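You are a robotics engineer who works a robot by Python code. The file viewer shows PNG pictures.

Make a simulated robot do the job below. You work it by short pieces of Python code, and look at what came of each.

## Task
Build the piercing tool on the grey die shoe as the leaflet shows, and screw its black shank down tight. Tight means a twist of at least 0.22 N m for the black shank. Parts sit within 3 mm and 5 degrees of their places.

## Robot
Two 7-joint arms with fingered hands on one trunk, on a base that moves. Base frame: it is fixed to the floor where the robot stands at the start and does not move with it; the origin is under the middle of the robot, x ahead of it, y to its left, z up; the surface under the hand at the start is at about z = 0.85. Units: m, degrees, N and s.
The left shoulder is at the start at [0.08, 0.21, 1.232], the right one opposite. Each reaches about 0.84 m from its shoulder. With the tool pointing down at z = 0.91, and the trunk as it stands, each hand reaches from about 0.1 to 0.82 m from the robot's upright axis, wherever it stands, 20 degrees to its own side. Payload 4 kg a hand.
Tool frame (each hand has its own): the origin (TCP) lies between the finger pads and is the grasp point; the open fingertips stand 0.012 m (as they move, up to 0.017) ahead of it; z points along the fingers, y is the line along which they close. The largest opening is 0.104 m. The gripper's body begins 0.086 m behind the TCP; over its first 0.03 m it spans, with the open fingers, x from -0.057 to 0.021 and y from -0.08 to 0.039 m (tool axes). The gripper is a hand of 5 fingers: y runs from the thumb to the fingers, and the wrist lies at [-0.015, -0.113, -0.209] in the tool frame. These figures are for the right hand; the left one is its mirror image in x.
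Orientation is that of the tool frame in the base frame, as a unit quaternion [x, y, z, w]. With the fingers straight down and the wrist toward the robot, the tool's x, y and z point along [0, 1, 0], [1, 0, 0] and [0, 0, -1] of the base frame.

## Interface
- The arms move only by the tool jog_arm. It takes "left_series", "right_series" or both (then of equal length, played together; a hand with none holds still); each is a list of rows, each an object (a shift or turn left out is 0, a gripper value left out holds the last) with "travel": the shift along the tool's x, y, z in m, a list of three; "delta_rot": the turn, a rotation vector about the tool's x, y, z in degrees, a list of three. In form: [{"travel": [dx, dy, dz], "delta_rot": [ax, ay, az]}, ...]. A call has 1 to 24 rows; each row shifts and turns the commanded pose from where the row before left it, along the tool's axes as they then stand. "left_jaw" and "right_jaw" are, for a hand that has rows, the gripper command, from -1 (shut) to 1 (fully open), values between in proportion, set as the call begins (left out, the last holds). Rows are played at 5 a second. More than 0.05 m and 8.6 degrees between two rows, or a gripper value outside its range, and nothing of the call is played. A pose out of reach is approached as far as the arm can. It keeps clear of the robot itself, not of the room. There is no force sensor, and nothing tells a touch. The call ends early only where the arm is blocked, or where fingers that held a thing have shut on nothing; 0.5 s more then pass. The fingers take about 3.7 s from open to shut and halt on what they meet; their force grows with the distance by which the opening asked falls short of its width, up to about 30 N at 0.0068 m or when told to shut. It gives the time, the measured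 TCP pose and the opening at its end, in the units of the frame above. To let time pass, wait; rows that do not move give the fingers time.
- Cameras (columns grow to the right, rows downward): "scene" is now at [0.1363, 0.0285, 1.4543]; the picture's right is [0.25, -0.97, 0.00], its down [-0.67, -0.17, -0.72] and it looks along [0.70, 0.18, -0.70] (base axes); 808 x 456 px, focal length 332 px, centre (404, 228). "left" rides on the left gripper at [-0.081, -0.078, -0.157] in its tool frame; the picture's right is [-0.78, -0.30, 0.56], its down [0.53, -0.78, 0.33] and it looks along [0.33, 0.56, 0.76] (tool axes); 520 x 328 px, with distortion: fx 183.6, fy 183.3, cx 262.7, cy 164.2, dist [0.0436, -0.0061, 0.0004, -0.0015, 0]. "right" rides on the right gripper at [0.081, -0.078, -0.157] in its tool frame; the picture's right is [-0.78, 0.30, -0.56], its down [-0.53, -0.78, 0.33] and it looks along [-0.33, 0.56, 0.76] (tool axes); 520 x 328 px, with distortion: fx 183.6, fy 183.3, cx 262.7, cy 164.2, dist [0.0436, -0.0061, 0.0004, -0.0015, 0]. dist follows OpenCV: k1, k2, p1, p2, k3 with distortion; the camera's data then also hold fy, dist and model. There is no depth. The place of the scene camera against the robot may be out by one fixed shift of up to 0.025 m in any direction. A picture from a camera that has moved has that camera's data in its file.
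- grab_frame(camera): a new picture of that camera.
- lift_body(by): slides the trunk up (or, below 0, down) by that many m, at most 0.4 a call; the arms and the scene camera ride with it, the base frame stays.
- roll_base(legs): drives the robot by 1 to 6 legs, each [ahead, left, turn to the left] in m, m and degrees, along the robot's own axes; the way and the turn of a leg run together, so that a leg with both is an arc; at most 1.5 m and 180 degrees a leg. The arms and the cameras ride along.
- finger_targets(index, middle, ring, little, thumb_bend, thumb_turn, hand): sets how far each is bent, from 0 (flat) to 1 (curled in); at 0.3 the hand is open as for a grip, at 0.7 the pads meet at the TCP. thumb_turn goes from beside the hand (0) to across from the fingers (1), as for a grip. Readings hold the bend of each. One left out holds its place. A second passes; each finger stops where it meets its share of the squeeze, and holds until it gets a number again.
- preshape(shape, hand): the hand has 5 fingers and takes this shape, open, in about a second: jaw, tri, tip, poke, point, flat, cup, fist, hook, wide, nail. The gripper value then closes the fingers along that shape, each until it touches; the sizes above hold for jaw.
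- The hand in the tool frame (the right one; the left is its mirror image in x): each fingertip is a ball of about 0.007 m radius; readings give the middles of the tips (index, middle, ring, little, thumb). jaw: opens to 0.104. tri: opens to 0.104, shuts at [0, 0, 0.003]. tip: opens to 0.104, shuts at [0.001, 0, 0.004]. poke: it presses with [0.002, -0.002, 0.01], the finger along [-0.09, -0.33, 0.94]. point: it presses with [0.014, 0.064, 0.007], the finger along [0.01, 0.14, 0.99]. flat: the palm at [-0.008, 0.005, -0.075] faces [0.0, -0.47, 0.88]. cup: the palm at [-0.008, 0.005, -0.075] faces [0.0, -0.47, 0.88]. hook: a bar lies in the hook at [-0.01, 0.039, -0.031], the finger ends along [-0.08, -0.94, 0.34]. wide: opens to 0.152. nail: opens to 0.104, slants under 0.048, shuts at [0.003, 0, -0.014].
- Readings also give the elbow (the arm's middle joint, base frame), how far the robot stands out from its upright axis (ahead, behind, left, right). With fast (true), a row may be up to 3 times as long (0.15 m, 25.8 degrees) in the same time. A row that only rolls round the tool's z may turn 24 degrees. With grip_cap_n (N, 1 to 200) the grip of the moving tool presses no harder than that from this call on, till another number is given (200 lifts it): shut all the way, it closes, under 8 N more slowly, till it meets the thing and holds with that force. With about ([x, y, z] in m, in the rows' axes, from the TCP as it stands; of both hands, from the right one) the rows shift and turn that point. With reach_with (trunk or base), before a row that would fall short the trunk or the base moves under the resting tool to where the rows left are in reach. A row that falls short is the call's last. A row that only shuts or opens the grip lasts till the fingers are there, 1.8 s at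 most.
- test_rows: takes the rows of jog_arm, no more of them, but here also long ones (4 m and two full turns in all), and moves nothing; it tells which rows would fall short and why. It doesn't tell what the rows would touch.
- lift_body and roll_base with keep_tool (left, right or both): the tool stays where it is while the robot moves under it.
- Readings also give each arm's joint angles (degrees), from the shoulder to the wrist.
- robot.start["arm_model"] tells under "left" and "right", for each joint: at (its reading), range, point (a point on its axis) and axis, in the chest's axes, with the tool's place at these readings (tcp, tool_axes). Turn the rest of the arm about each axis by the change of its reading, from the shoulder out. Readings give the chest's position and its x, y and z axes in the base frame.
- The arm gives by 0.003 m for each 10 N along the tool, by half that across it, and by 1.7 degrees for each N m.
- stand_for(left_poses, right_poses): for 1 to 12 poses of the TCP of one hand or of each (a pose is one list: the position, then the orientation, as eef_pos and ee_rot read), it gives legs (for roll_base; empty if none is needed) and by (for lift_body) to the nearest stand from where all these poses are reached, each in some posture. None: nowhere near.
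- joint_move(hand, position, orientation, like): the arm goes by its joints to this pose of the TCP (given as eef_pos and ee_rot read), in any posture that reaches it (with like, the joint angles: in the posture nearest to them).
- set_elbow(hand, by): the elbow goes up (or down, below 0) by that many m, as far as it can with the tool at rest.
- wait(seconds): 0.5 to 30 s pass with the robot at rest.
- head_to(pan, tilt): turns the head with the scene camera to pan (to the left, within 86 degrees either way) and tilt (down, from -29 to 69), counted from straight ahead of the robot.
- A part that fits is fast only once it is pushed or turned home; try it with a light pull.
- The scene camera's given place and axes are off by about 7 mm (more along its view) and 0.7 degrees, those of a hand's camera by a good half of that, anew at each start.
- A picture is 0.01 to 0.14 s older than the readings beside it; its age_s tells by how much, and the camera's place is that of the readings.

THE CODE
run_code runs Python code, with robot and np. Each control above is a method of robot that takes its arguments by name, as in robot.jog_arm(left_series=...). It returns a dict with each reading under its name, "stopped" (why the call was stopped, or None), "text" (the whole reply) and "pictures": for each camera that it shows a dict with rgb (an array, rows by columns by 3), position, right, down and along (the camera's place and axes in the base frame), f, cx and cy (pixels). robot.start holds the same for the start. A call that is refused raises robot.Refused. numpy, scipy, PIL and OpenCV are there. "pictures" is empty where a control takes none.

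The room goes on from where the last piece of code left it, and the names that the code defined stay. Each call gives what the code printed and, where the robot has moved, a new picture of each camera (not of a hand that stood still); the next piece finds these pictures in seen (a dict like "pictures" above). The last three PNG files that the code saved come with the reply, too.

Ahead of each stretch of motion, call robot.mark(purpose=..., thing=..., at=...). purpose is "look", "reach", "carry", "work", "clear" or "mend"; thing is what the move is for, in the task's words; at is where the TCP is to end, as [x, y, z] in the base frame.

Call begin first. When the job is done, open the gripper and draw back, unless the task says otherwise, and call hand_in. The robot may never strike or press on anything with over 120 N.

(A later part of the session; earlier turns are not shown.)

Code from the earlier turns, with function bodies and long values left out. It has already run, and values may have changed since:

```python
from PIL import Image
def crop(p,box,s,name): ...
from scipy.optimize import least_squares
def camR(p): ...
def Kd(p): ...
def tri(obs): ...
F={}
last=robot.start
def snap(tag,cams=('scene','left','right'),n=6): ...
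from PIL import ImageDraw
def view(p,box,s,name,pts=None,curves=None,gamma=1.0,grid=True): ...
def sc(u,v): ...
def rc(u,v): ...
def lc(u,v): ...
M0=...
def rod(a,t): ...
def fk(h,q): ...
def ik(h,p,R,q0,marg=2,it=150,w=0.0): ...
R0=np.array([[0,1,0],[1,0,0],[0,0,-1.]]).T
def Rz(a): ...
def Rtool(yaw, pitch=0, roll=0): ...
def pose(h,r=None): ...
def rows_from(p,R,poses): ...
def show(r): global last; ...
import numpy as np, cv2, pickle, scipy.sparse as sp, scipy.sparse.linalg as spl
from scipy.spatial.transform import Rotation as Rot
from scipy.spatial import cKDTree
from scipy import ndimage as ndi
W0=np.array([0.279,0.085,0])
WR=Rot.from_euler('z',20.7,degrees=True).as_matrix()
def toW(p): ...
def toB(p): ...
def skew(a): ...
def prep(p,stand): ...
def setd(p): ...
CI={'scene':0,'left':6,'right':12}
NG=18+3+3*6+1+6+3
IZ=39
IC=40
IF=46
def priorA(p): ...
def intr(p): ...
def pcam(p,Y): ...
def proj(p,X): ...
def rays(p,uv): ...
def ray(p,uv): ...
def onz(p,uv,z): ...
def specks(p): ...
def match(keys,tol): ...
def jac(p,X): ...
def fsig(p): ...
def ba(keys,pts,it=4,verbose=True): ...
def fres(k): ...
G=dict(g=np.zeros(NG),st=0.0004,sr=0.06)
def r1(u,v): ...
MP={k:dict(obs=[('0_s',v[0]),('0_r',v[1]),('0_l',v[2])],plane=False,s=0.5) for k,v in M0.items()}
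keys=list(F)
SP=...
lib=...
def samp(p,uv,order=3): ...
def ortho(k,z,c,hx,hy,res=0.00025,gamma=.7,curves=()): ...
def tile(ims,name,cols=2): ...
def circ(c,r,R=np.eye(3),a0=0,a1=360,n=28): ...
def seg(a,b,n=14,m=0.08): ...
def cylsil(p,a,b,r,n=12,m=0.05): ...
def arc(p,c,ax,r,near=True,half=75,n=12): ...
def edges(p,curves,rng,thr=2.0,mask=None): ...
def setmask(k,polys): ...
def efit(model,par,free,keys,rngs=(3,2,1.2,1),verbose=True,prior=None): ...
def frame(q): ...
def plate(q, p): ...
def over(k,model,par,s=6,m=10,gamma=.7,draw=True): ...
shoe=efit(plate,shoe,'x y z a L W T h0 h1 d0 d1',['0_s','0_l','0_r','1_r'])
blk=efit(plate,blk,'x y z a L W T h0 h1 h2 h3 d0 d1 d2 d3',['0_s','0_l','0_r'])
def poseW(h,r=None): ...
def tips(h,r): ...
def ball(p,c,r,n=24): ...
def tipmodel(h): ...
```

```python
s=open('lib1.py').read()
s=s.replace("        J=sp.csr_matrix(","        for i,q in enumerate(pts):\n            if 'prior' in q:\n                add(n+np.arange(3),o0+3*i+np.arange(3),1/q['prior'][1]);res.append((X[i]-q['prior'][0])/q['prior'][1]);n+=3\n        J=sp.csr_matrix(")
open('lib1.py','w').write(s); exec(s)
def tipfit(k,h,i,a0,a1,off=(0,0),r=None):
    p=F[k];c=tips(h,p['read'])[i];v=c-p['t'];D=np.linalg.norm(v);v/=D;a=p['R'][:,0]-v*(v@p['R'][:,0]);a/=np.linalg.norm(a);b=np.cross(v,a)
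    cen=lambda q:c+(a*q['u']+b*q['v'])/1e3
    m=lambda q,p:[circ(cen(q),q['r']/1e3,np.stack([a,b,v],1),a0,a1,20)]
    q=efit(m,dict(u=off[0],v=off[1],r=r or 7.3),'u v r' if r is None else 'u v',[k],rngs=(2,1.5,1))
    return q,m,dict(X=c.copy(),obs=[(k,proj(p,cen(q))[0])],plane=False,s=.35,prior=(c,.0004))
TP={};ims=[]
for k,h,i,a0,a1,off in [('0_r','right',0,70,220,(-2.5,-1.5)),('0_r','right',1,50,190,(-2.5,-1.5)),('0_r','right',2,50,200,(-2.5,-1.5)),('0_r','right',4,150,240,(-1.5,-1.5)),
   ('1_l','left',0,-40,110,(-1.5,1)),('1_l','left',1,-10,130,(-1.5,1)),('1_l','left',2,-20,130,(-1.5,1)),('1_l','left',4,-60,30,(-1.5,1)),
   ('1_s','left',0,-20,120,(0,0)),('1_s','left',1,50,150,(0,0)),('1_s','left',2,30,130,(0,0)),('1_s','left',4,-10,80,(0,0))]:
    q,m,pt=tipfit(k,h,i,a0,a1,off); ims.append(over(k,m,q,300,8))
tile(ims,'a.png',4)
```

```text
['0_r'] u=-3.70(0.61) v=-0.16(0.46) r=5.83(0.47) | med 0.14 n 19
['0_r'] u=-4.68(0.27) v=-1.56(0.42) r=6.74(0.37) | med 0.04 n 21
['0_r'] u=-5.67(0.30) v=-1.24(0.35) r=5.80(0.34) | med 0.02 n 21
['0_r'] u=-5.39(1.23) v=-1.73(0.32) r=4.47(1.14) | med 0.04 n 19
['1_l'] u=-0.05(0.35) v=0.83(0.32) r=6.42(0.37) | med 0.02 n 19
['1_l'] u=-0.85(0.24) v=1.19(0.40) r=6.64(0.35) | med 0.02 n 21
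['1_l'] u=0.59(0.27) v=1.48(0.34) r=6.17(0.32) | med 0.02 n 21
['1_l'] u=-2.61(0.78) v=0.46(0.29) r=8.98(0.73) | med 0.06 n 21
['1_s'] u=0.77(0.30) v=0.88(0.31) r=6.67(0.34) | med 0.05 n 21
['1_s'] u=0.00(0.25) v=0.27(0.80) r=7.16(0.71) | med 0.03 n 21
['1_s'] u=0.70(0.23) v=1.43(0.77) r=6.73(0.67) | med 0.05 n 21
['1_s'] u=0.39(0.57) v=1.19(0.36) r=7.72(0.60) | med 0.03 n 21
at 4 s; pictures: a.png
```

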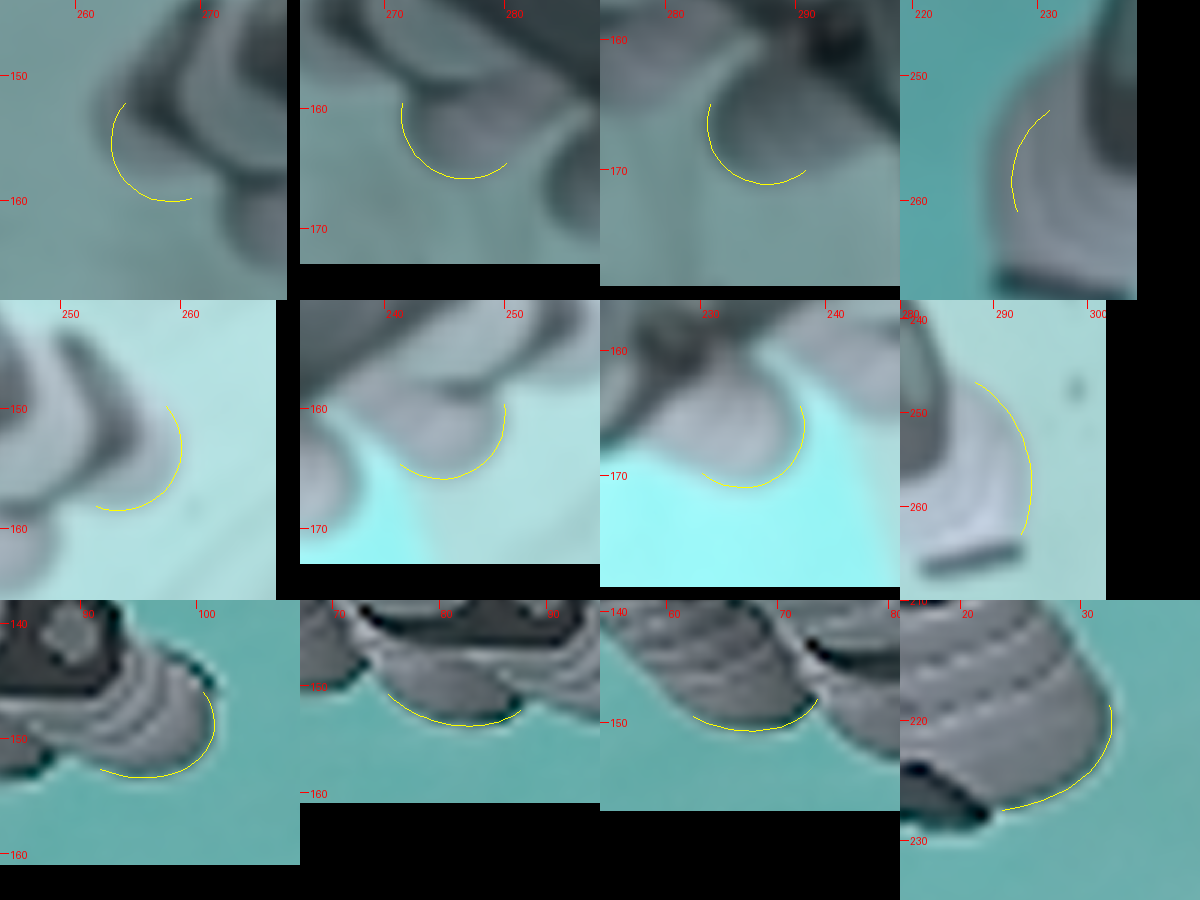

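```python
for k,h,i,a0,a1,off in [('0_r','right',1,50,190,(-4.3,-1.5)),('0_r','right',2,50,200,(-4.5,-1.5)),('0_r','right',4,150,220,(-2.8,-1.5)),
   ('1_l','left',0,-40,110,(-.5,1)),('1_l','left',1,-10,130,(-.5,1)),('1_l','left',2,-20,130,(-.5,1)),('1_l','left',4,-40,30,(-1.5,1)),
   ('1_s','left',0,-20,120,(0,0)),('1_s','left',1,50,150,(0,0)),('1_s','left',2,30,130,(0,0)),('1_s','left',4,-10,80,(0,0)),
   ('0_s','left',0,-20,120,(0,0)),('0_s','left',1,50,150,(0,0)),('0_s','left',4,-10,80,(0,0))]:
    q,m,pt=tipfit(k,h,i,a0,a1,off,r=7.7 if i==4 else 6.4 if i==2 else 6.8); TP[(k,i)]=pt
def calib(new=(),verbose=True,tols=(.003,.0018)):
    global SP
    ks=[k for k in F if not F[k].get('skip')]
    for tol in tols:
        SP=match(ks,tol); st=ba(ks,SP+list(MP.values())+list(TP.values()),it=3,verbose=verbose and tol==tols[-1])
    for k in ks:
        if k.split('_')[0] in new: print(k,st.get(k),fres(k))
calib(('0','1'))
lib=r'''
from scipy.interpolate import PchipInterpolator
CMD={}
def mkpath(wps,step=0.035,rstep=7.5,n=None,ease=True,rad=0.03):
    # wps: rows [x,y,z,yaw,pitch,roll] in W; corners rounded; returns evenly timed samples
    w=np.array([list(a)+[0]*(6-len(a)) for a in wps],float); sc=np.r_[[1/step]*3,[1/rstep]*3]
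    ln=lambda d:np.maximum(np.linalg.norm((d*sc)[...,:3],axis=-1),np.linalg.norm((d*sc)[...,3:],axis=-1))
    P=[w[0]]
    for i in range(1,len(w)-1):
        a,b=w[i-1]-w[i],w[i+1]-w[i]; ra=rad[i-1] if np.ndim(rad) else rad
        A=w[i]+a*min(.5,ra/step/max(ln(a),1e-9));B=w[i]+b*min(.5,ra/step/max(ln(b),1e-9))
        for t in np.linspace(0,1,12): P.append((1-t)**2*A+2*t*(1-t)*w[i]+t*t*B)
    P.append(w[-1]);P=np.array(P);s=np.r_[0,np.cumsum(ln(np.diff(P,axis=0))+1e-9)]
    def prof(n):
        v=np.ones(n)
        if ease and n>=3: v[0]=v[-1]=.5
        return v
    if n is None:
        n=1
        while prof(n).sum()<s[-1]-1e-6: n+=1
    v=prof(n);t=np.cumsum(v)/v.sum()*s[-1]
    return np.stack([np.interp(t,s,P[:,j]) for j in range(6)],1)
def P6(w): return np.array(w[:3]),Rtool(*w[3:6])
def to6(p,R,near=0):
    # inverse of Rtool
    e=Rot.from_matrix(R@R0.T).as_euler('ZYX',degrees=True)
    return np.r_[p,e[0]+360*round((near-e[0])/360),-e[1],e[2]]
def mkrows(h,path,start=None):
    p,R=P6(CMD[h] if start is None else start); return rows_from(p,R,[P6(w) for w in path])
def test(h,wps,**kw):
    path=mkpath([CMD[h]]+list(wps),n=24,ease=False,**kw); r=robot.test_rows(**{h+'_series':mkrows(h,path)}); print(r['text'].split('\n')[0]); return path
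def meas(h,r=None):
    return to6(*poseW(h,r),near=CMD[h][3])
def show(r,hs=('left','right')):
    global last
    last=r
    print('stopped:',r['stopped'],'t',r.get('clock'),'chest',toW(r['chest position']))
    for h in hs:
        m=meas(h); f=np.r_[[1e3]*3,[1]*3]
        print(h,np.round(m*f,1),'err',np.round((m-CMD[h])*f,2),'w %.1f'%(r[h+'_grip_width']*1e3),r[h+'_shape'],'q',r[h+'_joint angles'],'el',np.round(toW(r[h+'_elbow']),2))
    for k in r:
        if k not in robot.start: print('  *',k,':',r[k])
def ftips(h): print('tips',np.round(np.array(last[h+'_fingertips'])*1e3,1).tolist(),last[h+'_bend'])
def jaw(w): return float(np.clip(w/0.104*2-1,-1,1))
def play(paths,quiet=False,**kw):
    n=len(next(iter(paths.values())));k=int(np.ceil(n/24));m=int(np.ceil(n/k))
    for i in range(0,n,m):
        a={h+'_series':mkrows(h,pa[i:i+m]) for h,pa in paths.items()}
        r=robot.jog_arm(**a,**kw); kw={x:y for x,y in kw.items() if 'jaw' not in x}
        for h,pa in paths.items(): CMD[h]=np.array(pa[i:i+m][-1])
        globals()['last']=r
        if r['stopped']: show(r,paths); raise RuntimeError('stopped: '+r['text'][:600])
    if not quiet: show(r,paths)
    return r
def go(h,wps,j=None,step=0.035,rstep=7.5,rad=.03,n=None,ease=True,**kw):
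    if j is not None: kw[h+'_jaw']=j
    return play({h:mkpath([CMD[h]]+list(wps),step,rstep,n=n,rad=rad,ease=ease)},**kw)
def go2(L,R,step=0.035,rstep=7.5,rad=.03,**kw):
    w={'left':[CMD['left']]+list(L),'right':[CMD['right']]+list(R)}
    n=max(len(mkpath(x,step,rstep,rad=rad)) for x in w.values())
    return play({h:mkpath(x,step,rstep,n=n,rad=rad) for h,x in w.items()},**kw)
def mark(purpose,thing,w): robot.mark(purpose=purpose,thing=thing,at=[round(float(x),4) for x in toB(np.array(w[:3]))])
def look(tag,cams=('scene','left','right'),verbose=False):
    snap(tag,cams)
    for c in cams: prep(F[tag+'_'+c[0]],STAND)
    calib((tag,),verbose)
'''
open('lib3.py','w').write(lib); exec(lib); STAND=1
print(to6(np.zeros(3),Rtool(100,10,20)))
for h in ('left','right'): CMD[h]=to6(*poseW(h)); print(CMD[h])
test('right',[[.32,.016,.93,5.9],[.32,.016,.868,5.9],[.32,.016,.95,5.9],[.434,0,.95,180],[.434,0,.893,180]],rad=.001);
test('left',[[.297,.166,.96,-60],[.297,.166,.87,-60],[.297,.166,.95,-60],[.434,.02,.95,0],[.434,.02,.9,0]],rad=.001);
print(onz('1_s',(305,357),.863))
```

```text
['0_r'] u=-4.64(0.15) v=-1.62(0.13) | med 0.04 n 21
['0_r'] u=-5.15(0.19) v=-1.74(0.17) | med 0.08 n 21
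['0_r'] u=-4.26(0.09) v=-2.13(0.24) | med 0.06 n 21
['1_l'] u=-0.38(0.14) v=0.51(0.15) | med 0.04 n 19
['1_l'] u=-0.94(0.14) v=1.02(0.12) | med 0.03 n 21
['1_l'] u=0.42(0.15) v=1.26(0.13) | med 0.03 n 21
['1_l'] u=-1.27(0.09) v=0.24(0.21) | med 0.07 n 21
['1_s'] u=0.66(0.12) v=0.77(0.13) | med 0.05 n 21
['1_s'] u=-0.07(0.19) v=0.69(0.12) | med 0.05 n 21
['1_s'] u=0.78(0.19) v=1.81(0.13) | med 0.05 n 21
['1_s'] u=0.40(0.08) v=1.21(0.14) | med 0.03 n 21
['0_s'] u=-1.16(0.25) v=0.74(0.18) | med 0.07 n 21
['0_s'] u=-1.85(0.25) v=0.72(0.15) | med 0.03 n 21
['0_s'] u=-1.48(0.15) v=1.63(0.19) | med 0.06 n 21
scene [-0.63  1.14  3.01  0.1  -0.16 -0.01] +- [3.35 3.66 4.45 0.08 0.08 0.06]
left [-0.14 -1.48 -2.61 -0.33  0.04  0.05] +- [0.57 0.54 1.04 0.08 0.1  0.07]
right [ 3.8   2.02 -1.84  0.15  0.15  0.13] +- [0.63 0.66 1.08 0.09 0.1  0.07]
shift [ -0.2   1.  -17.3] stands [-1.1  0.   0.8 -0.  -0.  -0.   0.   0.   0.   0.   0.   0. ] zt 0.8483 +- 0.0010 pp [ 0.03 -0.3   0.41  0.08  0.21  0.19] f [-0.001  -0.0011 -0.0003]
0_s (229, 0.15) [-0.    0.05 -0.09  0.01 -0.   -0.03]
0_l (101, 0.16) [ 0.01 -0.13 -0.07 -0.02  0.01  0.01]
0_r (89, 0.12) [-0.01  0.08  0.14  0.02 -0.04  0.02]
1_s (204, 0.14) [ 0.02 -0.04  0.08 -0.    0.    0.03]
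1_l (160, 0.15) [-0.06  0.09  0.11  0.03  0.   -0.01]
1_r (111, 0.1) [ 0.01 -0.13 -0.09 -0.04  0.02 -0.02]
[  0.   0.   0. 100.  10.  20.]
[ 0.4026  0.3957  1.1584  0.0762 -0.1886 -0.1302]
[ 0.5247 -0.0455  1.167  -0.0833 -0.1885 -0.1305]
every row is in reach
left hand would fall short: row 22, 23, 24 (row 22: the arm would meet the other arm; short by 0.003 m and 1.0 degrees; the last pose is in reach with the trunk moved by -0.1 m; with reach_with the robot looks for a place from which the rows are in reach)
[0.2947 0.1639 0.863 ]
at 4 s; pictures: scene
```

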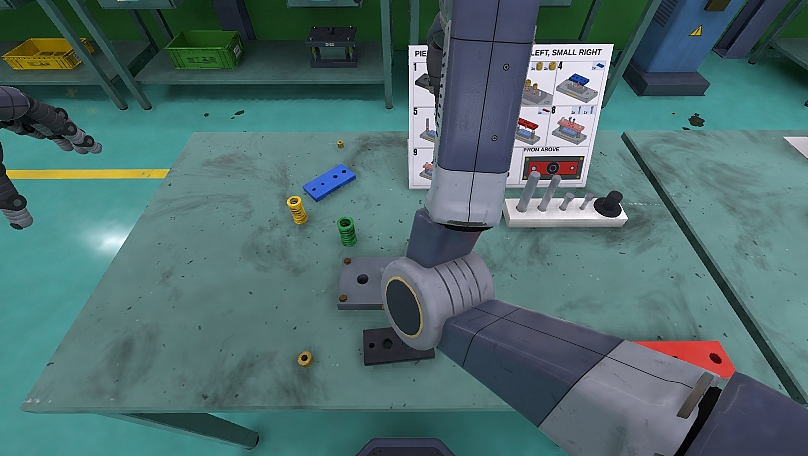

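```python
blk=efit(plate,blk,'x y z a',['0_s','0_l','0_r'])
mark('reach','black die plate',[.320,.016,.868])
show(robot.preshape(shape='tri',hand='right'),['right']); ftips('right')
go2([[.315,.215,.965,-45]],[[.320,.0155,.925,5.9]],right_jaw=jaw(.076)); ftips('right')
look('2',verbose=True)
```

```text
['0_s', '0_l', '0_r'] x=318.62(0.09) y=12.49(0.06) z=863.45(0.15) a=185.89(0.09) | med 0.11 n 580
stopped: None t 4.8 chest [0.0017 0.0017 1.2325]
right [ 524.6  -45.6 1167.1   -0.1   -0.2   -0.1] err [-0.13 -0.06  0.1   0.    0.    0.  ] w 102.0 tri q [-39.4, 68.7, 19.7, 91.4, -37.9, -115.4, -3.7] el [ 0.28 -0.03  1.11]
tips [[8.1, 58.6, 3.7], [-9.3, 59.4, 4.8], [-24.4, -8.6, -51.0], [-37.2, -8.7, -55.7], [0.0, -59.6, 2.9]] [0.31, 0.3, 0.92, 0.92, 0.3, 0.97]
stopped: None t 8.2 chest [-0.0007 -0.0002  1.2333]
left [313.  215.2 966.3 -45.4  -0.    0. ] err [-2.04  0.17  1.3  -0.35 -0.    0.  ] w 103.9 jaw q [104.0, 34.7, -86.2, 134.0, 64.3, -94.1, -25.8] el [0.02 0.37 0.98]
right [317.7  13.6 926.8   5.9  -0.   -0.2] err [-2.29 -1.93  1.8  -0.04 -0.04 -0.16] w 76.3 tri q [-93.8, 8.4, 39.0, 122.3, -32.4, -99.6, 33.9] el [ 0.07 -0.18  0.93]
  * left joints allow a turn about the tool's z of : [210.0, -30.0]
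  * right joints allow a turn about the tool's z of : [180.0, -90.0]
tips [[9.4, 44.6, 4.2], [-10.1, 45.3, 3.9], [-23.5, -7.6, -54.4], [-36.2, -8.6, -61.9], [0.7, -45.7, 3.2]] [0.4, 0.41, 0.95, 0.96, 0.41, 0.99]
scene [ 0.42  1.26  4.39  0.07 -0.18 -0.01] +- [3.2  3.55 4.21 0.07 0.06 0.05]
left [-0.44 -1.22 -2.79 -0.4   0.07  0.08] +- [0.38 0.41 0.79 0.06 0.07 0.05]
right [ 3.67  1.42 -1.56  0.11  0.07  0.11] +- [0.4  0.41 0.76 0.06 0.06 0.05]
shift [ -1.8   1.7 -15.9] stands [-1.2 -0.4  0.6  0.   0.  -0.   0.   0.   0.   0.   0.   0. ] zt 0.8490 +- 0.0007 pp [ 0.09 -0.09  0.4   0.23  0.19  0.16] f [-0.     -0.0014 -0.0016]
2_s (324, 0.13) [-0.01 -0.08  0.04  0.    0.    0.01]
2_l (82, 0.13) [ 0.04  0.34 -0.03  0.03 -0.02 -0.  ]
2_r (81, 0.13) [ 0.21  0.36 -0.14  0.07 -0.    0.04]
at 8 s; pictures: scene, right, left
```

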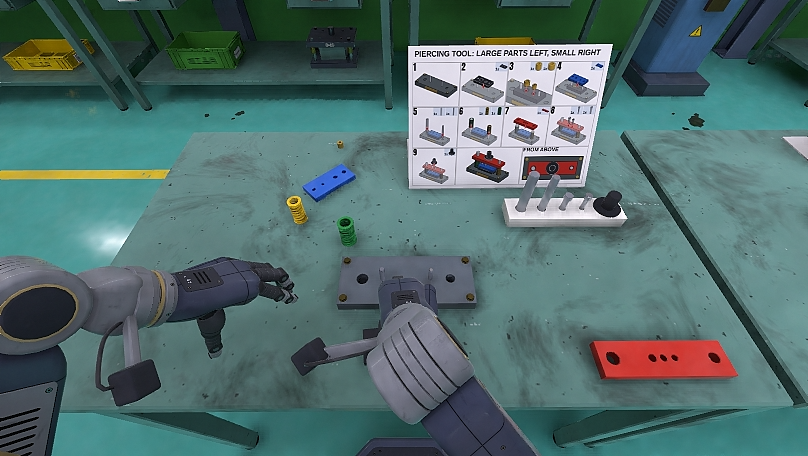

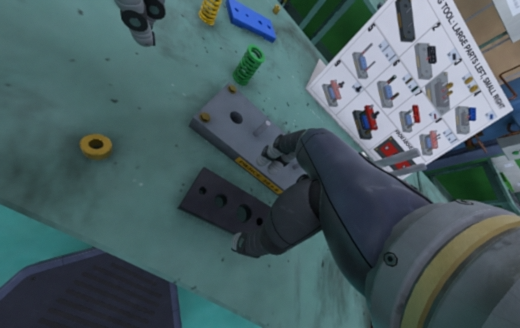

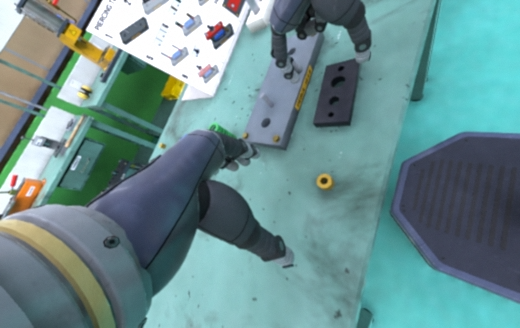

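```python
print(last['chest axes'])
view('2_s',(405,40,615,195),7,'a.png',grid=False)
HM_R=[[(258,140),(300,125),(335,125),(430,200),(520,195),(520,328),(360,328),(320,232),(262,260),(228,258),(228,228),(262,215),(275,185),(300,175),(280,172),(258,160)]]
HM_L=[[(520-x,y) for x,y in HM_R[0]]]
setmask('2_r',HM_R); setmask('2_s',[[(375,275),(440,275),(445,330),(480,360),(440,430),(360,380),(290,380),(290,335),(378,335)]])
setmask('2_l',[[(268,0),(268,70),(297,85),(297,45),(330,40),(350,30),(352,65),(375,65),(375,0)],[(200,125),(262,140),(262,170),(200,200)]])
shoe=efit(plate,dict(shoe,y=-2,z=874),'x y z a L W T h0 h1 d0 d1',['0_s','0_l','0_r','1_r','2_s','2_r','2_l'])
blk=efit(plate,blk,'x y z a L W T h0 h1 h2 h3 d0 d1 d2 d3',['0_s','0_l','0_r','2_r','2_l'])
def cyl(q,p):
    # x,y,z middle of top; D diameter; H visible height; d bore
    c,R=frame(q);r=q['D']/2e3;b=c-R[:,2]*q['H']/1e3;out=[]
    if not q.get('notop'): out.append(circ(c,q.get('Dt',q['D'])/2e3,R))
    out+=cylsil(p,c-R[:,2]*q.get('skip',0)/1e3,b,r,n=max(4,int(q.get('n',10))))
    if not q.get('nobot'): out.append(arc(p,b,R[:,2],r))
    if 'd' in q: out.append(circ(c,q['d']/2e3,R))
    return out
dowL=efit(cyl,dict(x=shoe['x'],y=shoe['y']+44,z=909,D=10,H=35,nobot=1),'x y z D',['0_s','1_r','2_s','2_r','2_l'],rngs=(1.5,1.2,1))
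dowR=efit(cyl,dict(x=shoe['x'],y=shoe['y']-44,z=906,D=8,H=32,nobot=1),'x y z D',['0_s','1_r','2_s','0_l','0_r'],rngs=(1.5,1.2,1))
X=onz('2_r',(96,144),.864)
bushL=efit(cyl,dict(x=X[0]*1e3,y=X[1]*1e3,z=864,D=22,H=15,d=10),'x y z D H d',['0_s','1_s','2_r','2_l'])
tile([over('2_r',plate,blk,550),over('2_l',plate,blk,550),over('2_r',cyl,dowL,550),over('2_r',cyl,bushL,550)],'b.png')
view('2_s',(330,245,485,315),9,'c.png')
```

```text
[[0.9356, 0.353, -0.001], [-0.353, 0.9356, -0.0009], [0.0007, 0.0012, 1.0]]
['0_s', '0_l', '0_r', '1_r', '2_s', '2_r', '2_l'] x=433.46(0.05) y=-2.07(0.09) z=873.63(0.08) a=0.31(0.03) L=249.47(0.18) W=99.84(0.11) T=24.63(0.17) h0=82.24(0.11) h1=-81.87(0.13) d0=20.90(0.09) d1=16.71(0.14) | med 0.11 n 781
['0_s', '0_l', '0_r', '2_r', '2_l'] x=318.34(0.06) y=12.49(0.08) z=863.94(0.11) a=185.86(0.07) L=115.83(0.17) W=55.23(0.09) T=14.59(0.23) h0=43.77(0.17) h1=17.74(0.15) h2=-18.33(0.14) h3=-44.25(0.14) d0=9.11(0.21) d1=22.03(0.18) d2=15.71(0.17) d3=7.54(0.18) | med 0.12 n 864
['0_s', '1_r', '2_s', '2_r', '2_l'] x=433.83(0.15) y=42.21(0.12) z=908.20(0.19) D=8.13(0.17) | med 0.12 n 236
['0_s', '1_r', '2_s', '0_l', '0_r'] x=434.05(0.15) y=-45.97(0.14) z=905.12(0.29) D=6.11(0.18) | med 0.10 n 232
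['0_s', '1_s', '2_r', '2_l'] x=293.00(0.06) y=164.74(0.06) z=864.34(0.17) D=21.72(0.10) H=14.42(0.27) d=10.04(0.08) | med 0.12 n 356
at 8 s; pictures: a.png, b.png, c.png
```

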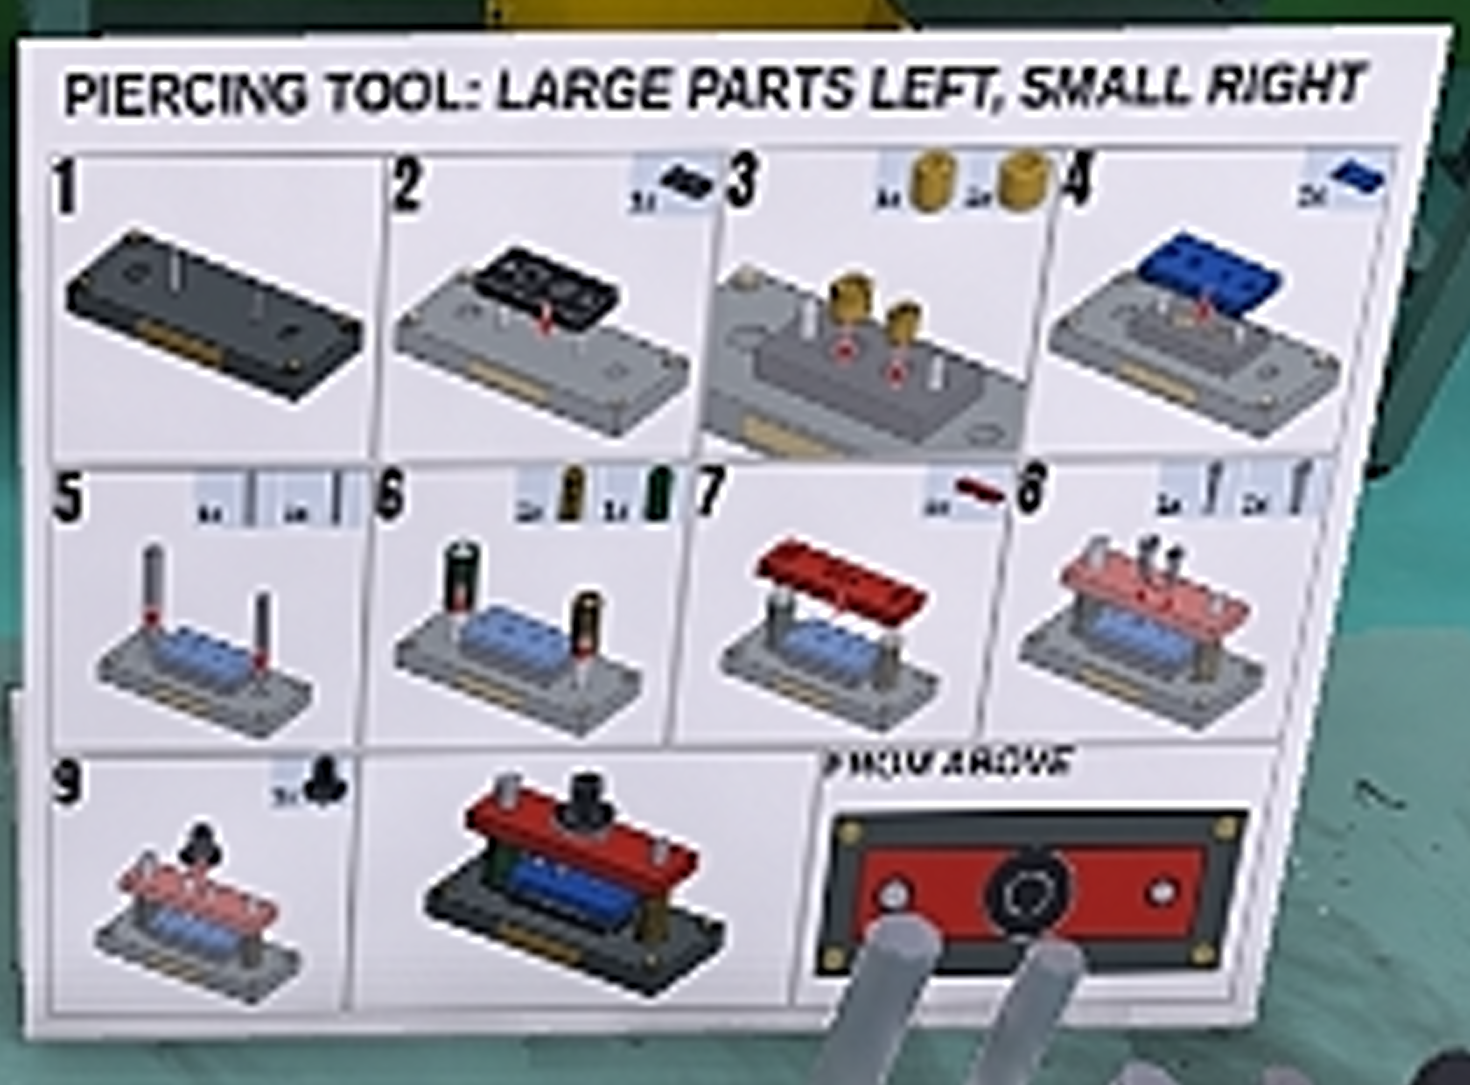

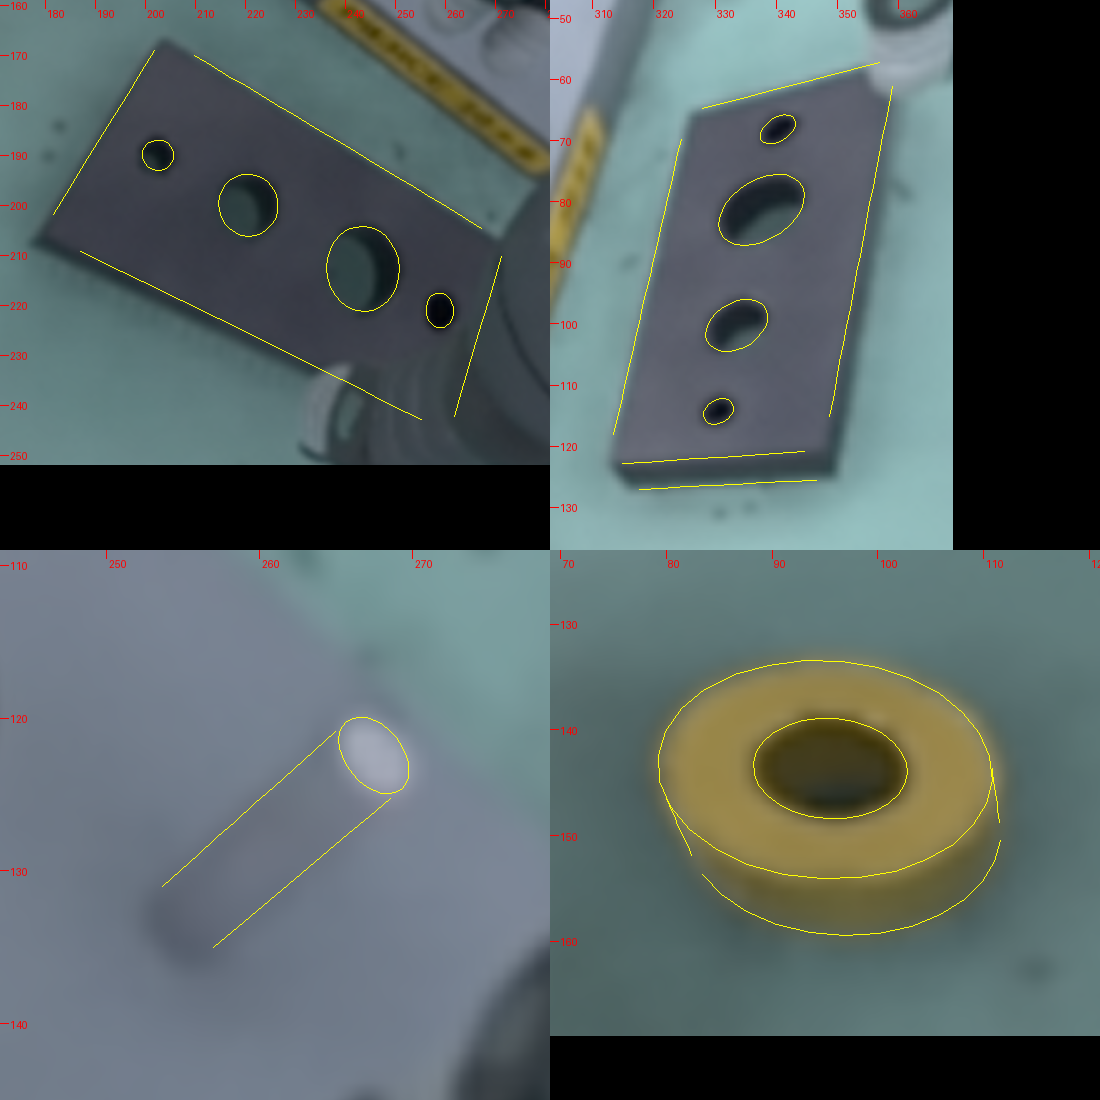

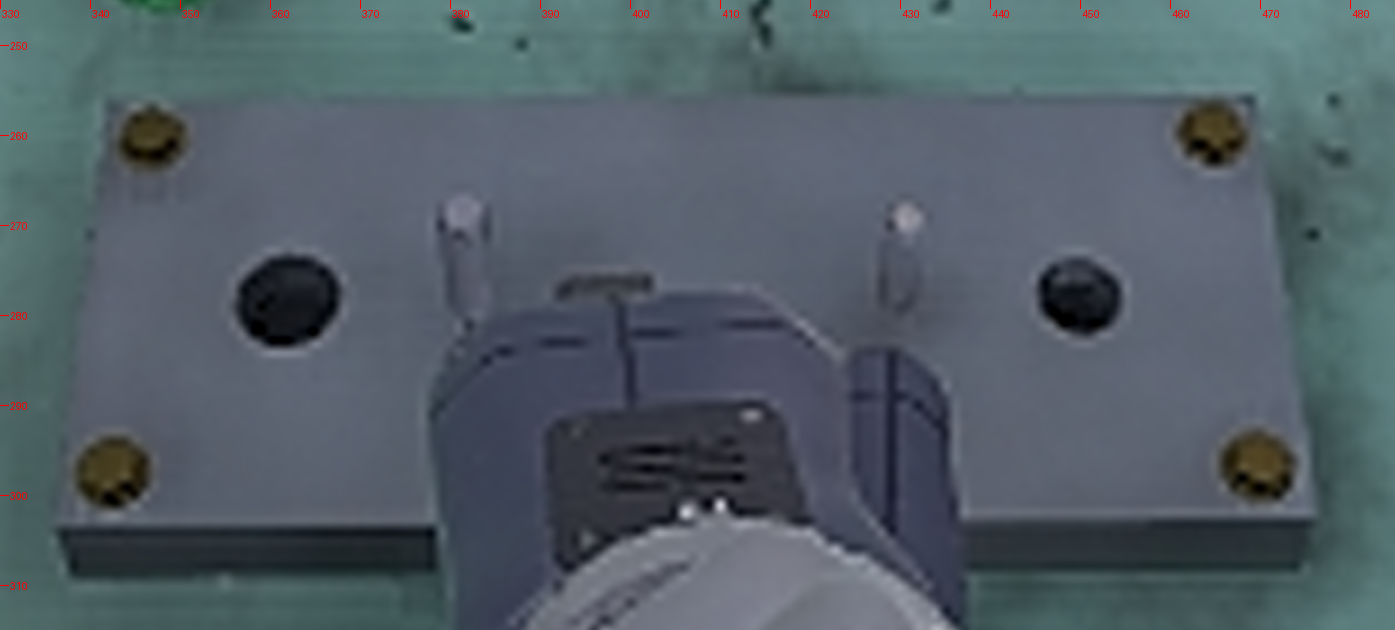

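```python
def sync(*hs):
    for h in hs or ('left','right'): CMD[h]=meas(h)
def grip(h,j=-1,**kw):
    r=robot.jog_arm(**{h+'_series':[{}],h+'_jaw':j},**kw); show(r,[h]); ftips(h); return r
sync('right')
go('right',[[.3183,.0127,.863,5.86]],step=.025)
grip('right',-1)
look('3')
```

```text
stopped: None t 9.5 chest [-0.0008 -0.0002  1.2333]
right [318.1  10.  863.8   5.8  -0.1   0.1] err [-0.23 -2.68  0.8  -0.06 -0.06  0.1 ] w 76.2 tri q [-94.8, -3.2, 37.0, 116.3, -26.4, -89.2, 46.9] el [ 0.07 -0.24  0.93]
  * right joints allow a turn about the tool's z of : [180.0, -110.0]
stopped: None t 11.2 chest [-0.0007 -0.0005  1.2333]
right [318.1   9.7 863.5   6.   -0.2   0. ] err [-0.24 -3.    0.5   0.1  -0.16  0.04] w 44.3 tri q [-94.7, -3.2, 37.0, 116.3, -26.3, -89.2, 46.8] el [ 0.07 -0.24  0.93]
  * right joints allow a turn about the tool's z of : [180.0, -110.0]
tips [[8.7, 31.3, 3.7], [-9.3, 31.3, 4.3], [-25.1, -7.2, -59.4], [-35.8, -6.8, -66.0], [-0.1, -33.1, 2.6]] [0.51, 0.52, 0.98, 0.99, 0.55, 1.0]
3_s (556, 0.09) [-0.04 -0.11  0.02  0.   -0.    0.01]
3_l (89, 0.13) [-0.02  0.26 -0.03  0.03  0.   -0.  ]
3_r (51, 0.1) [ 0.28 -0.19  0.51  0.06 -0.   -0.03]
at 11 s; pictures: scene, right
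```

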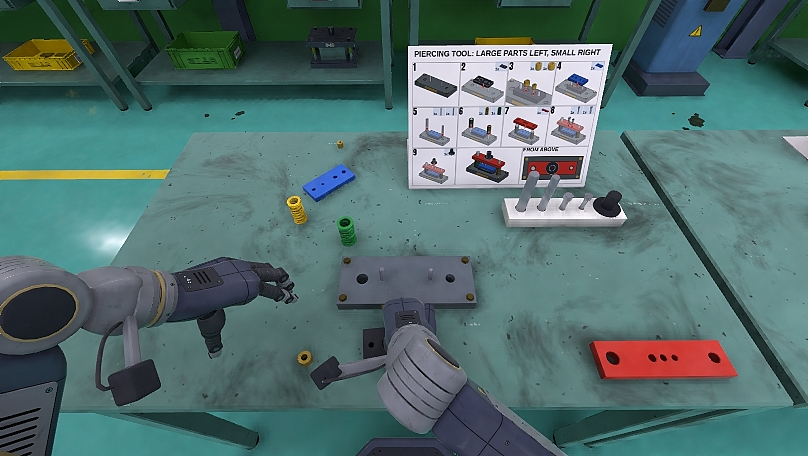

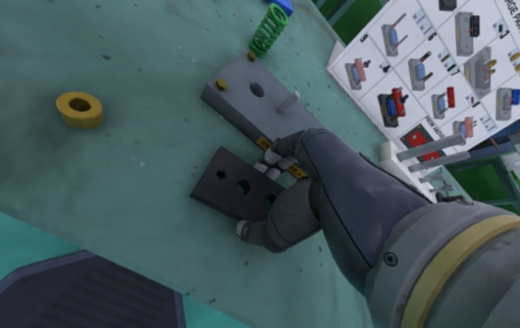

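```python
setmask('3_r',[[(252,140),(300,125),(335,125),(430,200),(520,195),(520,328),(360,328),(320,232),(262,260),(233,240),(235,218),(265,218),(275,190),(280,184),(252,172)]])
b3=efit(plate,blk,'x y z a rx ry',['3_r','3_l'])
b3=efit(plate,blk,'x y z a',['3_r','3_l'])
both=lambda h,m:(lambda q,p:m(q,p)+tipmodel(h)(q,p))
tile([over('3_r',both('right',plate),b3,750,gamma=.55),over('3_l',both('right',plate),b3,750)],'a.png')
```

```text
Traceback (most recent call last):
  File "code18", line 3, in <module>
    b3=efit(plate,blk,'x y z a rx ry',['3_r','3_l'])
KeyError: 'rx'
at 11 s; pictures: none, as the robot has not moved
```

```python
blk.update(rx=0,ry=0,L=116,W=55.2,T=15,h0=44,h1=18,h2=-18,h3=-44)
b3=efit(plate,blk,'x y z a rx ry',['3_r','3_l'])
b3=efit(plate,blk,'x y z a',['3_r','3_l'])
both=lambda h,m:(lambda q,p:m(q,p)+tipmodel(h)(q,p))
tile([over('3_r',both('right',plate),b3,750,gamma=.55),over('3_l',both('right',plate),b3,750)],'a.png')
```

```text
['3_r', '3_l'] x=318.07(0.14) y=13.10(0.15) z=863.91(0.28) a=186.03(0.15) rx=-0.78(0.19) ry=0.41(0.31) | med 0.17 n 272
['3_r', '3_l'] x=317.64(0.13) y=13.32(0.12) z=864.76(0.23) a=185.57(0.11) | med 0.17 n 268
at 11 s; pictures: a.png
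```

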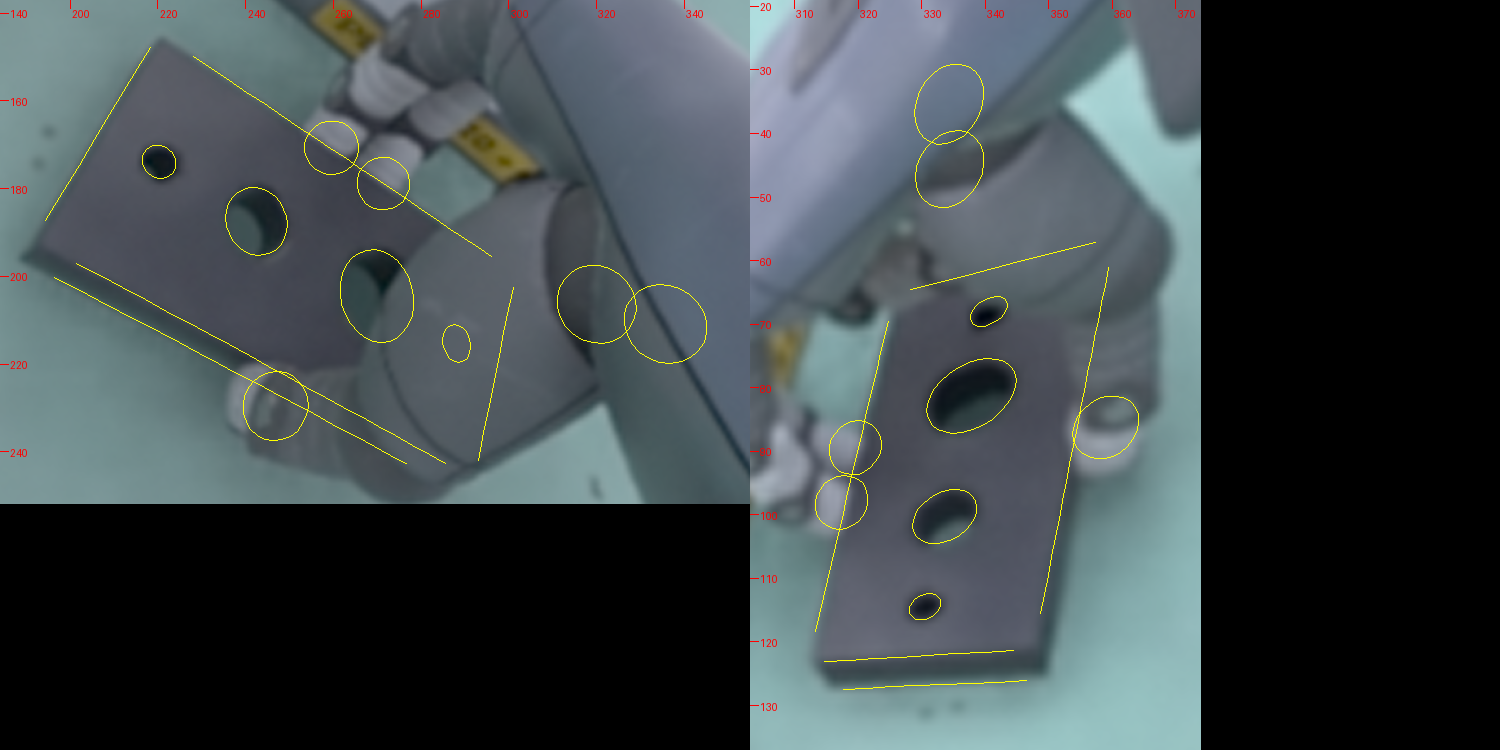

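```python
mark('carry','black die plate',[.4338,.0015,.8885])
sync('right')
go('right',[[.318,.010,.91,6],[.36,.005,.955,80],[.4338,.0015,.95,175],[.4338,.0015,.930,180.3]],rstep=8.4,rad=.025)
ftips('right')
look('4',verbose=True)
```

```text
stopped: None t 16.4 chest [0.001  0.0004 1.2331]
right [435.8   6.5 930.  180.2  -0.1  -0.2] err [ 2.02  4.97  0.   -0.06 -0.12 -0.22] w 41.9 tri q [-2.7, 71.3, -72.2, 48.8, 93.8, -113.7, -125.5] el [ 0.36 -0.22  1.13]
  * right joints allow a turn about the tool's z of : [200.0, -50.0]
tips [[8.7, 31.3, 3.7], [-9.3, 31.3, 4.3], [-24.9, -3.4, -65.6], [-37.1, -5.3, -71.2], [1.0, -33.1, 3.1]] [0.52, 0.52, 1.0, 1.0, 0.55, 1.0]
scene [ 0.24  0.76  5.    0.09 -0.19 -0.  ] +- [3.14 3.5  4.11 0.06 0.05 0.04]
left [-0.41 -1.03 -2.83 -0.41  0.08  0.1 ] +- [0.31 0.35 0.61 0.05 0.06 0.04]
right [ 3.98  1.46 -1.54  0.09  0.05  0.13] +- [0.32 0.28 0.51 0.05 0.05 0.04]
shift [ -2.8   1.3 -15.6] stands [-1.3 -0.5  0.6  0.   0.  -0.   0.   0.   0.   0.   0.   0. ] zt 0.8488 +- 0.0005 pp [ 0.04 -0.26  0.38  0.29  0.23  0.14] f [ 0.0004 -0.0011 -0.0012]
4_s (479, 0.13) [ 0.01  0.04 -0.05  0.    0.    0.01]
4_l (102, 0.12) [-0.01  0.09 -0.02  0.02 -0.01  0.  ]
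4_r (96, 0.25) [ 0.1   0.17 -0.63 -0.01 -0.04  0.02]
at 16 s; pictures: scene, right
```

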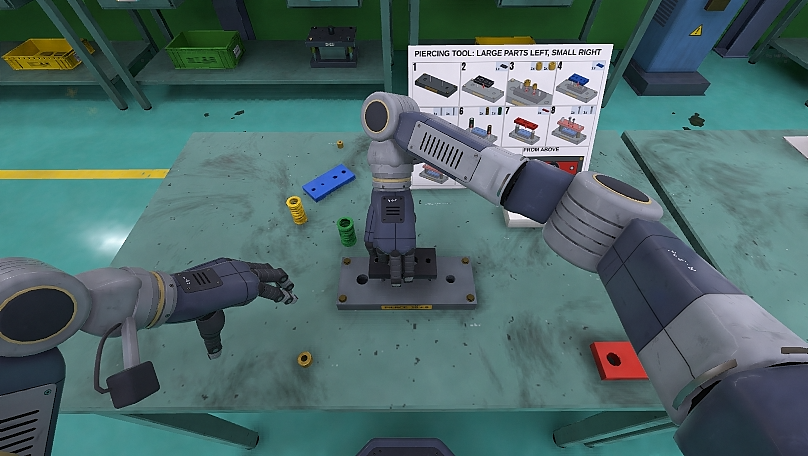

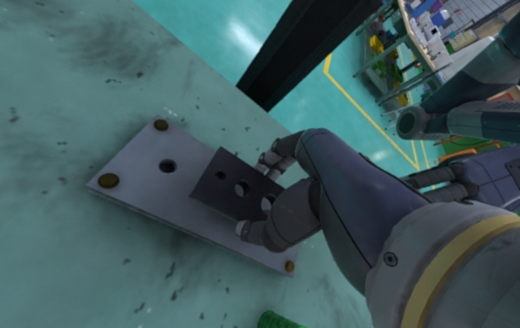

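```python
lib=r'''
def specks(p):
    res=.0007; z=G['g'][IZ]; xs=np.arange(.225,.91,res); ys=np.arange(-.59,.59,res)
    X=np.stack(np.broadcast_arrays(xs[:,None],ys[None,:],z),-1).reshape(-1,3); Y=(X-p['t'])@p['R']
    uv=pcam(p,np.c_[Y[:,:2],np.maximum(Y[:,2],1e-3)]).reshape(len(xs),len(ys),2).astype(np.float32)
    a=p['img']; b=ndi.gaussian_filter(a,(1.5,1.5,0)); gr=b[...,1]/(b[...,0]+1); gb=b[...,1]/(b[...,2]+1)
    tab=(gr>1.1)&(gr<1.75)&(gb>0.93)&(gb<1.15)&(b[...,1]>50)
    lab,n=ndi.label(~tab); sz=np.bincount(lab.ravel()); tab|=(sz[lab]<25)
    tab=ndi.binary_erosion(tab,iterations=3)
    T=cv2.remap(tab.astype(np.uint8),uv[...,0],uv[...,1],cv2.INTER_NEAREST); T=cv2.erode(T,np.ones((13,13),np.uint8))>0
    L=cv2.remap(np.log(a.mean(2)+5).astype(np.float32),uv[...,0],uv[...,1],cv2.INTER_CUBIC,borderMode=cv2.BORDER_REPLICATE)
    s=.0017/res; D=cv2.GaussianBlur(L,(0,0),s)-cv2.GaussianBlur(L,(0,0),2*s)
    mn=(D==cv2.erode(D,np.ones((7,7),np.uint8)))&(D<-0.012)&T; mn[[0,-1]]=False; mn[:,[0,-1]]=False; out=[]
    for v,u in zip(*np.nonzero(mn)):
        w=D[v-1:v+2,u-1:u+2].astype(float); g=np.array([w[1,2]-w[1,0],w[2,1]-w[0,1]])/2
        H=np.array([[w[1,2]+w[1,0]-2*w[1,1],(w[2,2]+w[0,0]-w[0,2]-w[2,0])/4],[0,w[2,1]+w[0,1]-2*w[1,1]]]);H[1,0]=H[0,1]
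        e=np.linalg.eigvalsh(H)
        if e[0]<0.2*e[1]: continue
        o=-np.linalg.solve(H,g); x=np.array([xs[v]+o[1]*res,ys[u]+o[0]*res,z]); d=x-p['t']
        if abs(o).max()<1 and d[2]/np.linalg.norm(d)<-.35: out.append((*proj(p,x)[0],-D[v,u]))
    return np.array(out).reshape(-1,3)
'''
open('lib4.py','w').write(lib); exec(lib)
for p in F.values(): p.pop('sp',None)
F['3_l']['skip']=F['3_s']['skip']=True
calib(('0','1','2','3','4'))
view('4_s',(330,225,485,320),9,'a.png',gamma=.7)
view('4_r',(75,110,310,285),6,'b.png',gamma=.6)
view('4_l',(220,0,360,160),7,'c.png')
```

```text
scene [ 0.31  1.04  4.56  0.08 -0.21 -0.02] +- [3.13 3.49 4.09 0.06 0.05 0.04]
left [-0.69 -1.34 -2.89 -0.42  0.08  0.08] +- [0.32 0.35 0.64 0.05 0.06 0.04]
right [ 3.96  1.46 -1.82  0.1   0.02  0.11] +- [0.31 0.27 0.5  0.05 0.05 0.04]
shift [ -2.    1.4 -15.7] stands [-1.1 -0.4  0.4  0.   0.  -0.   0.   0.   0.   0.   0.   0. ] zt 0.8488 +- 0.0005 pp [ 0.01 -0.3   0.26  0.21  0.17  0.11] f [ 0.0003 -0.0012  0.0004]
0_s (536, 0.16) [ 0.03  0.07 -0.11  0.   -0.01 -0.02]
0_l (167, 0.19) [ 0.07 -0.15  0.05 -0.03 -0.01  0.02]
0_r (141, 0.14) [-0.11  0.08  0.14  0.01 -0.05  0.02]
1_s (658, 0.12) [-0.11 -0.04  0.    0.   -0.01  0.  ]
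1_l (231, 0.15) [ 0.05 -0.11  0.09 -0.02 -0.   -0.02]
1_r (215, 0.15) [-0.13 -0.46  0.05 -0.08  0.06 -0.06]
2_s (711, 0.11) [ 0.07 -0.03  0.1  -0.    0.01  0.01]
2_l (95, 0.13) [ 0.05  0.15 -0.05  0.03 -0.    0.  ]
2_r (113, 0.14) [-0.07  0.62 -0.34  0.02 -0.06  0.03]
3_r (53, 0.14) [ 0.31 -0.15  0.88  0.05 -0.   -0.03]
4_s (641, 0.11) [ 0.03 -0.01 -0.01  0.    0.01  0.01]
4_l (118, 0.13) [-0.03  0.12 -0.04  0.03 -0.01  0.01]
4_r (116, 0.1) [ 0.04  0.09 -0.68  0.01 -0.05  0.04]
at 16 s; pictures: a.png, b.png, c.png
```

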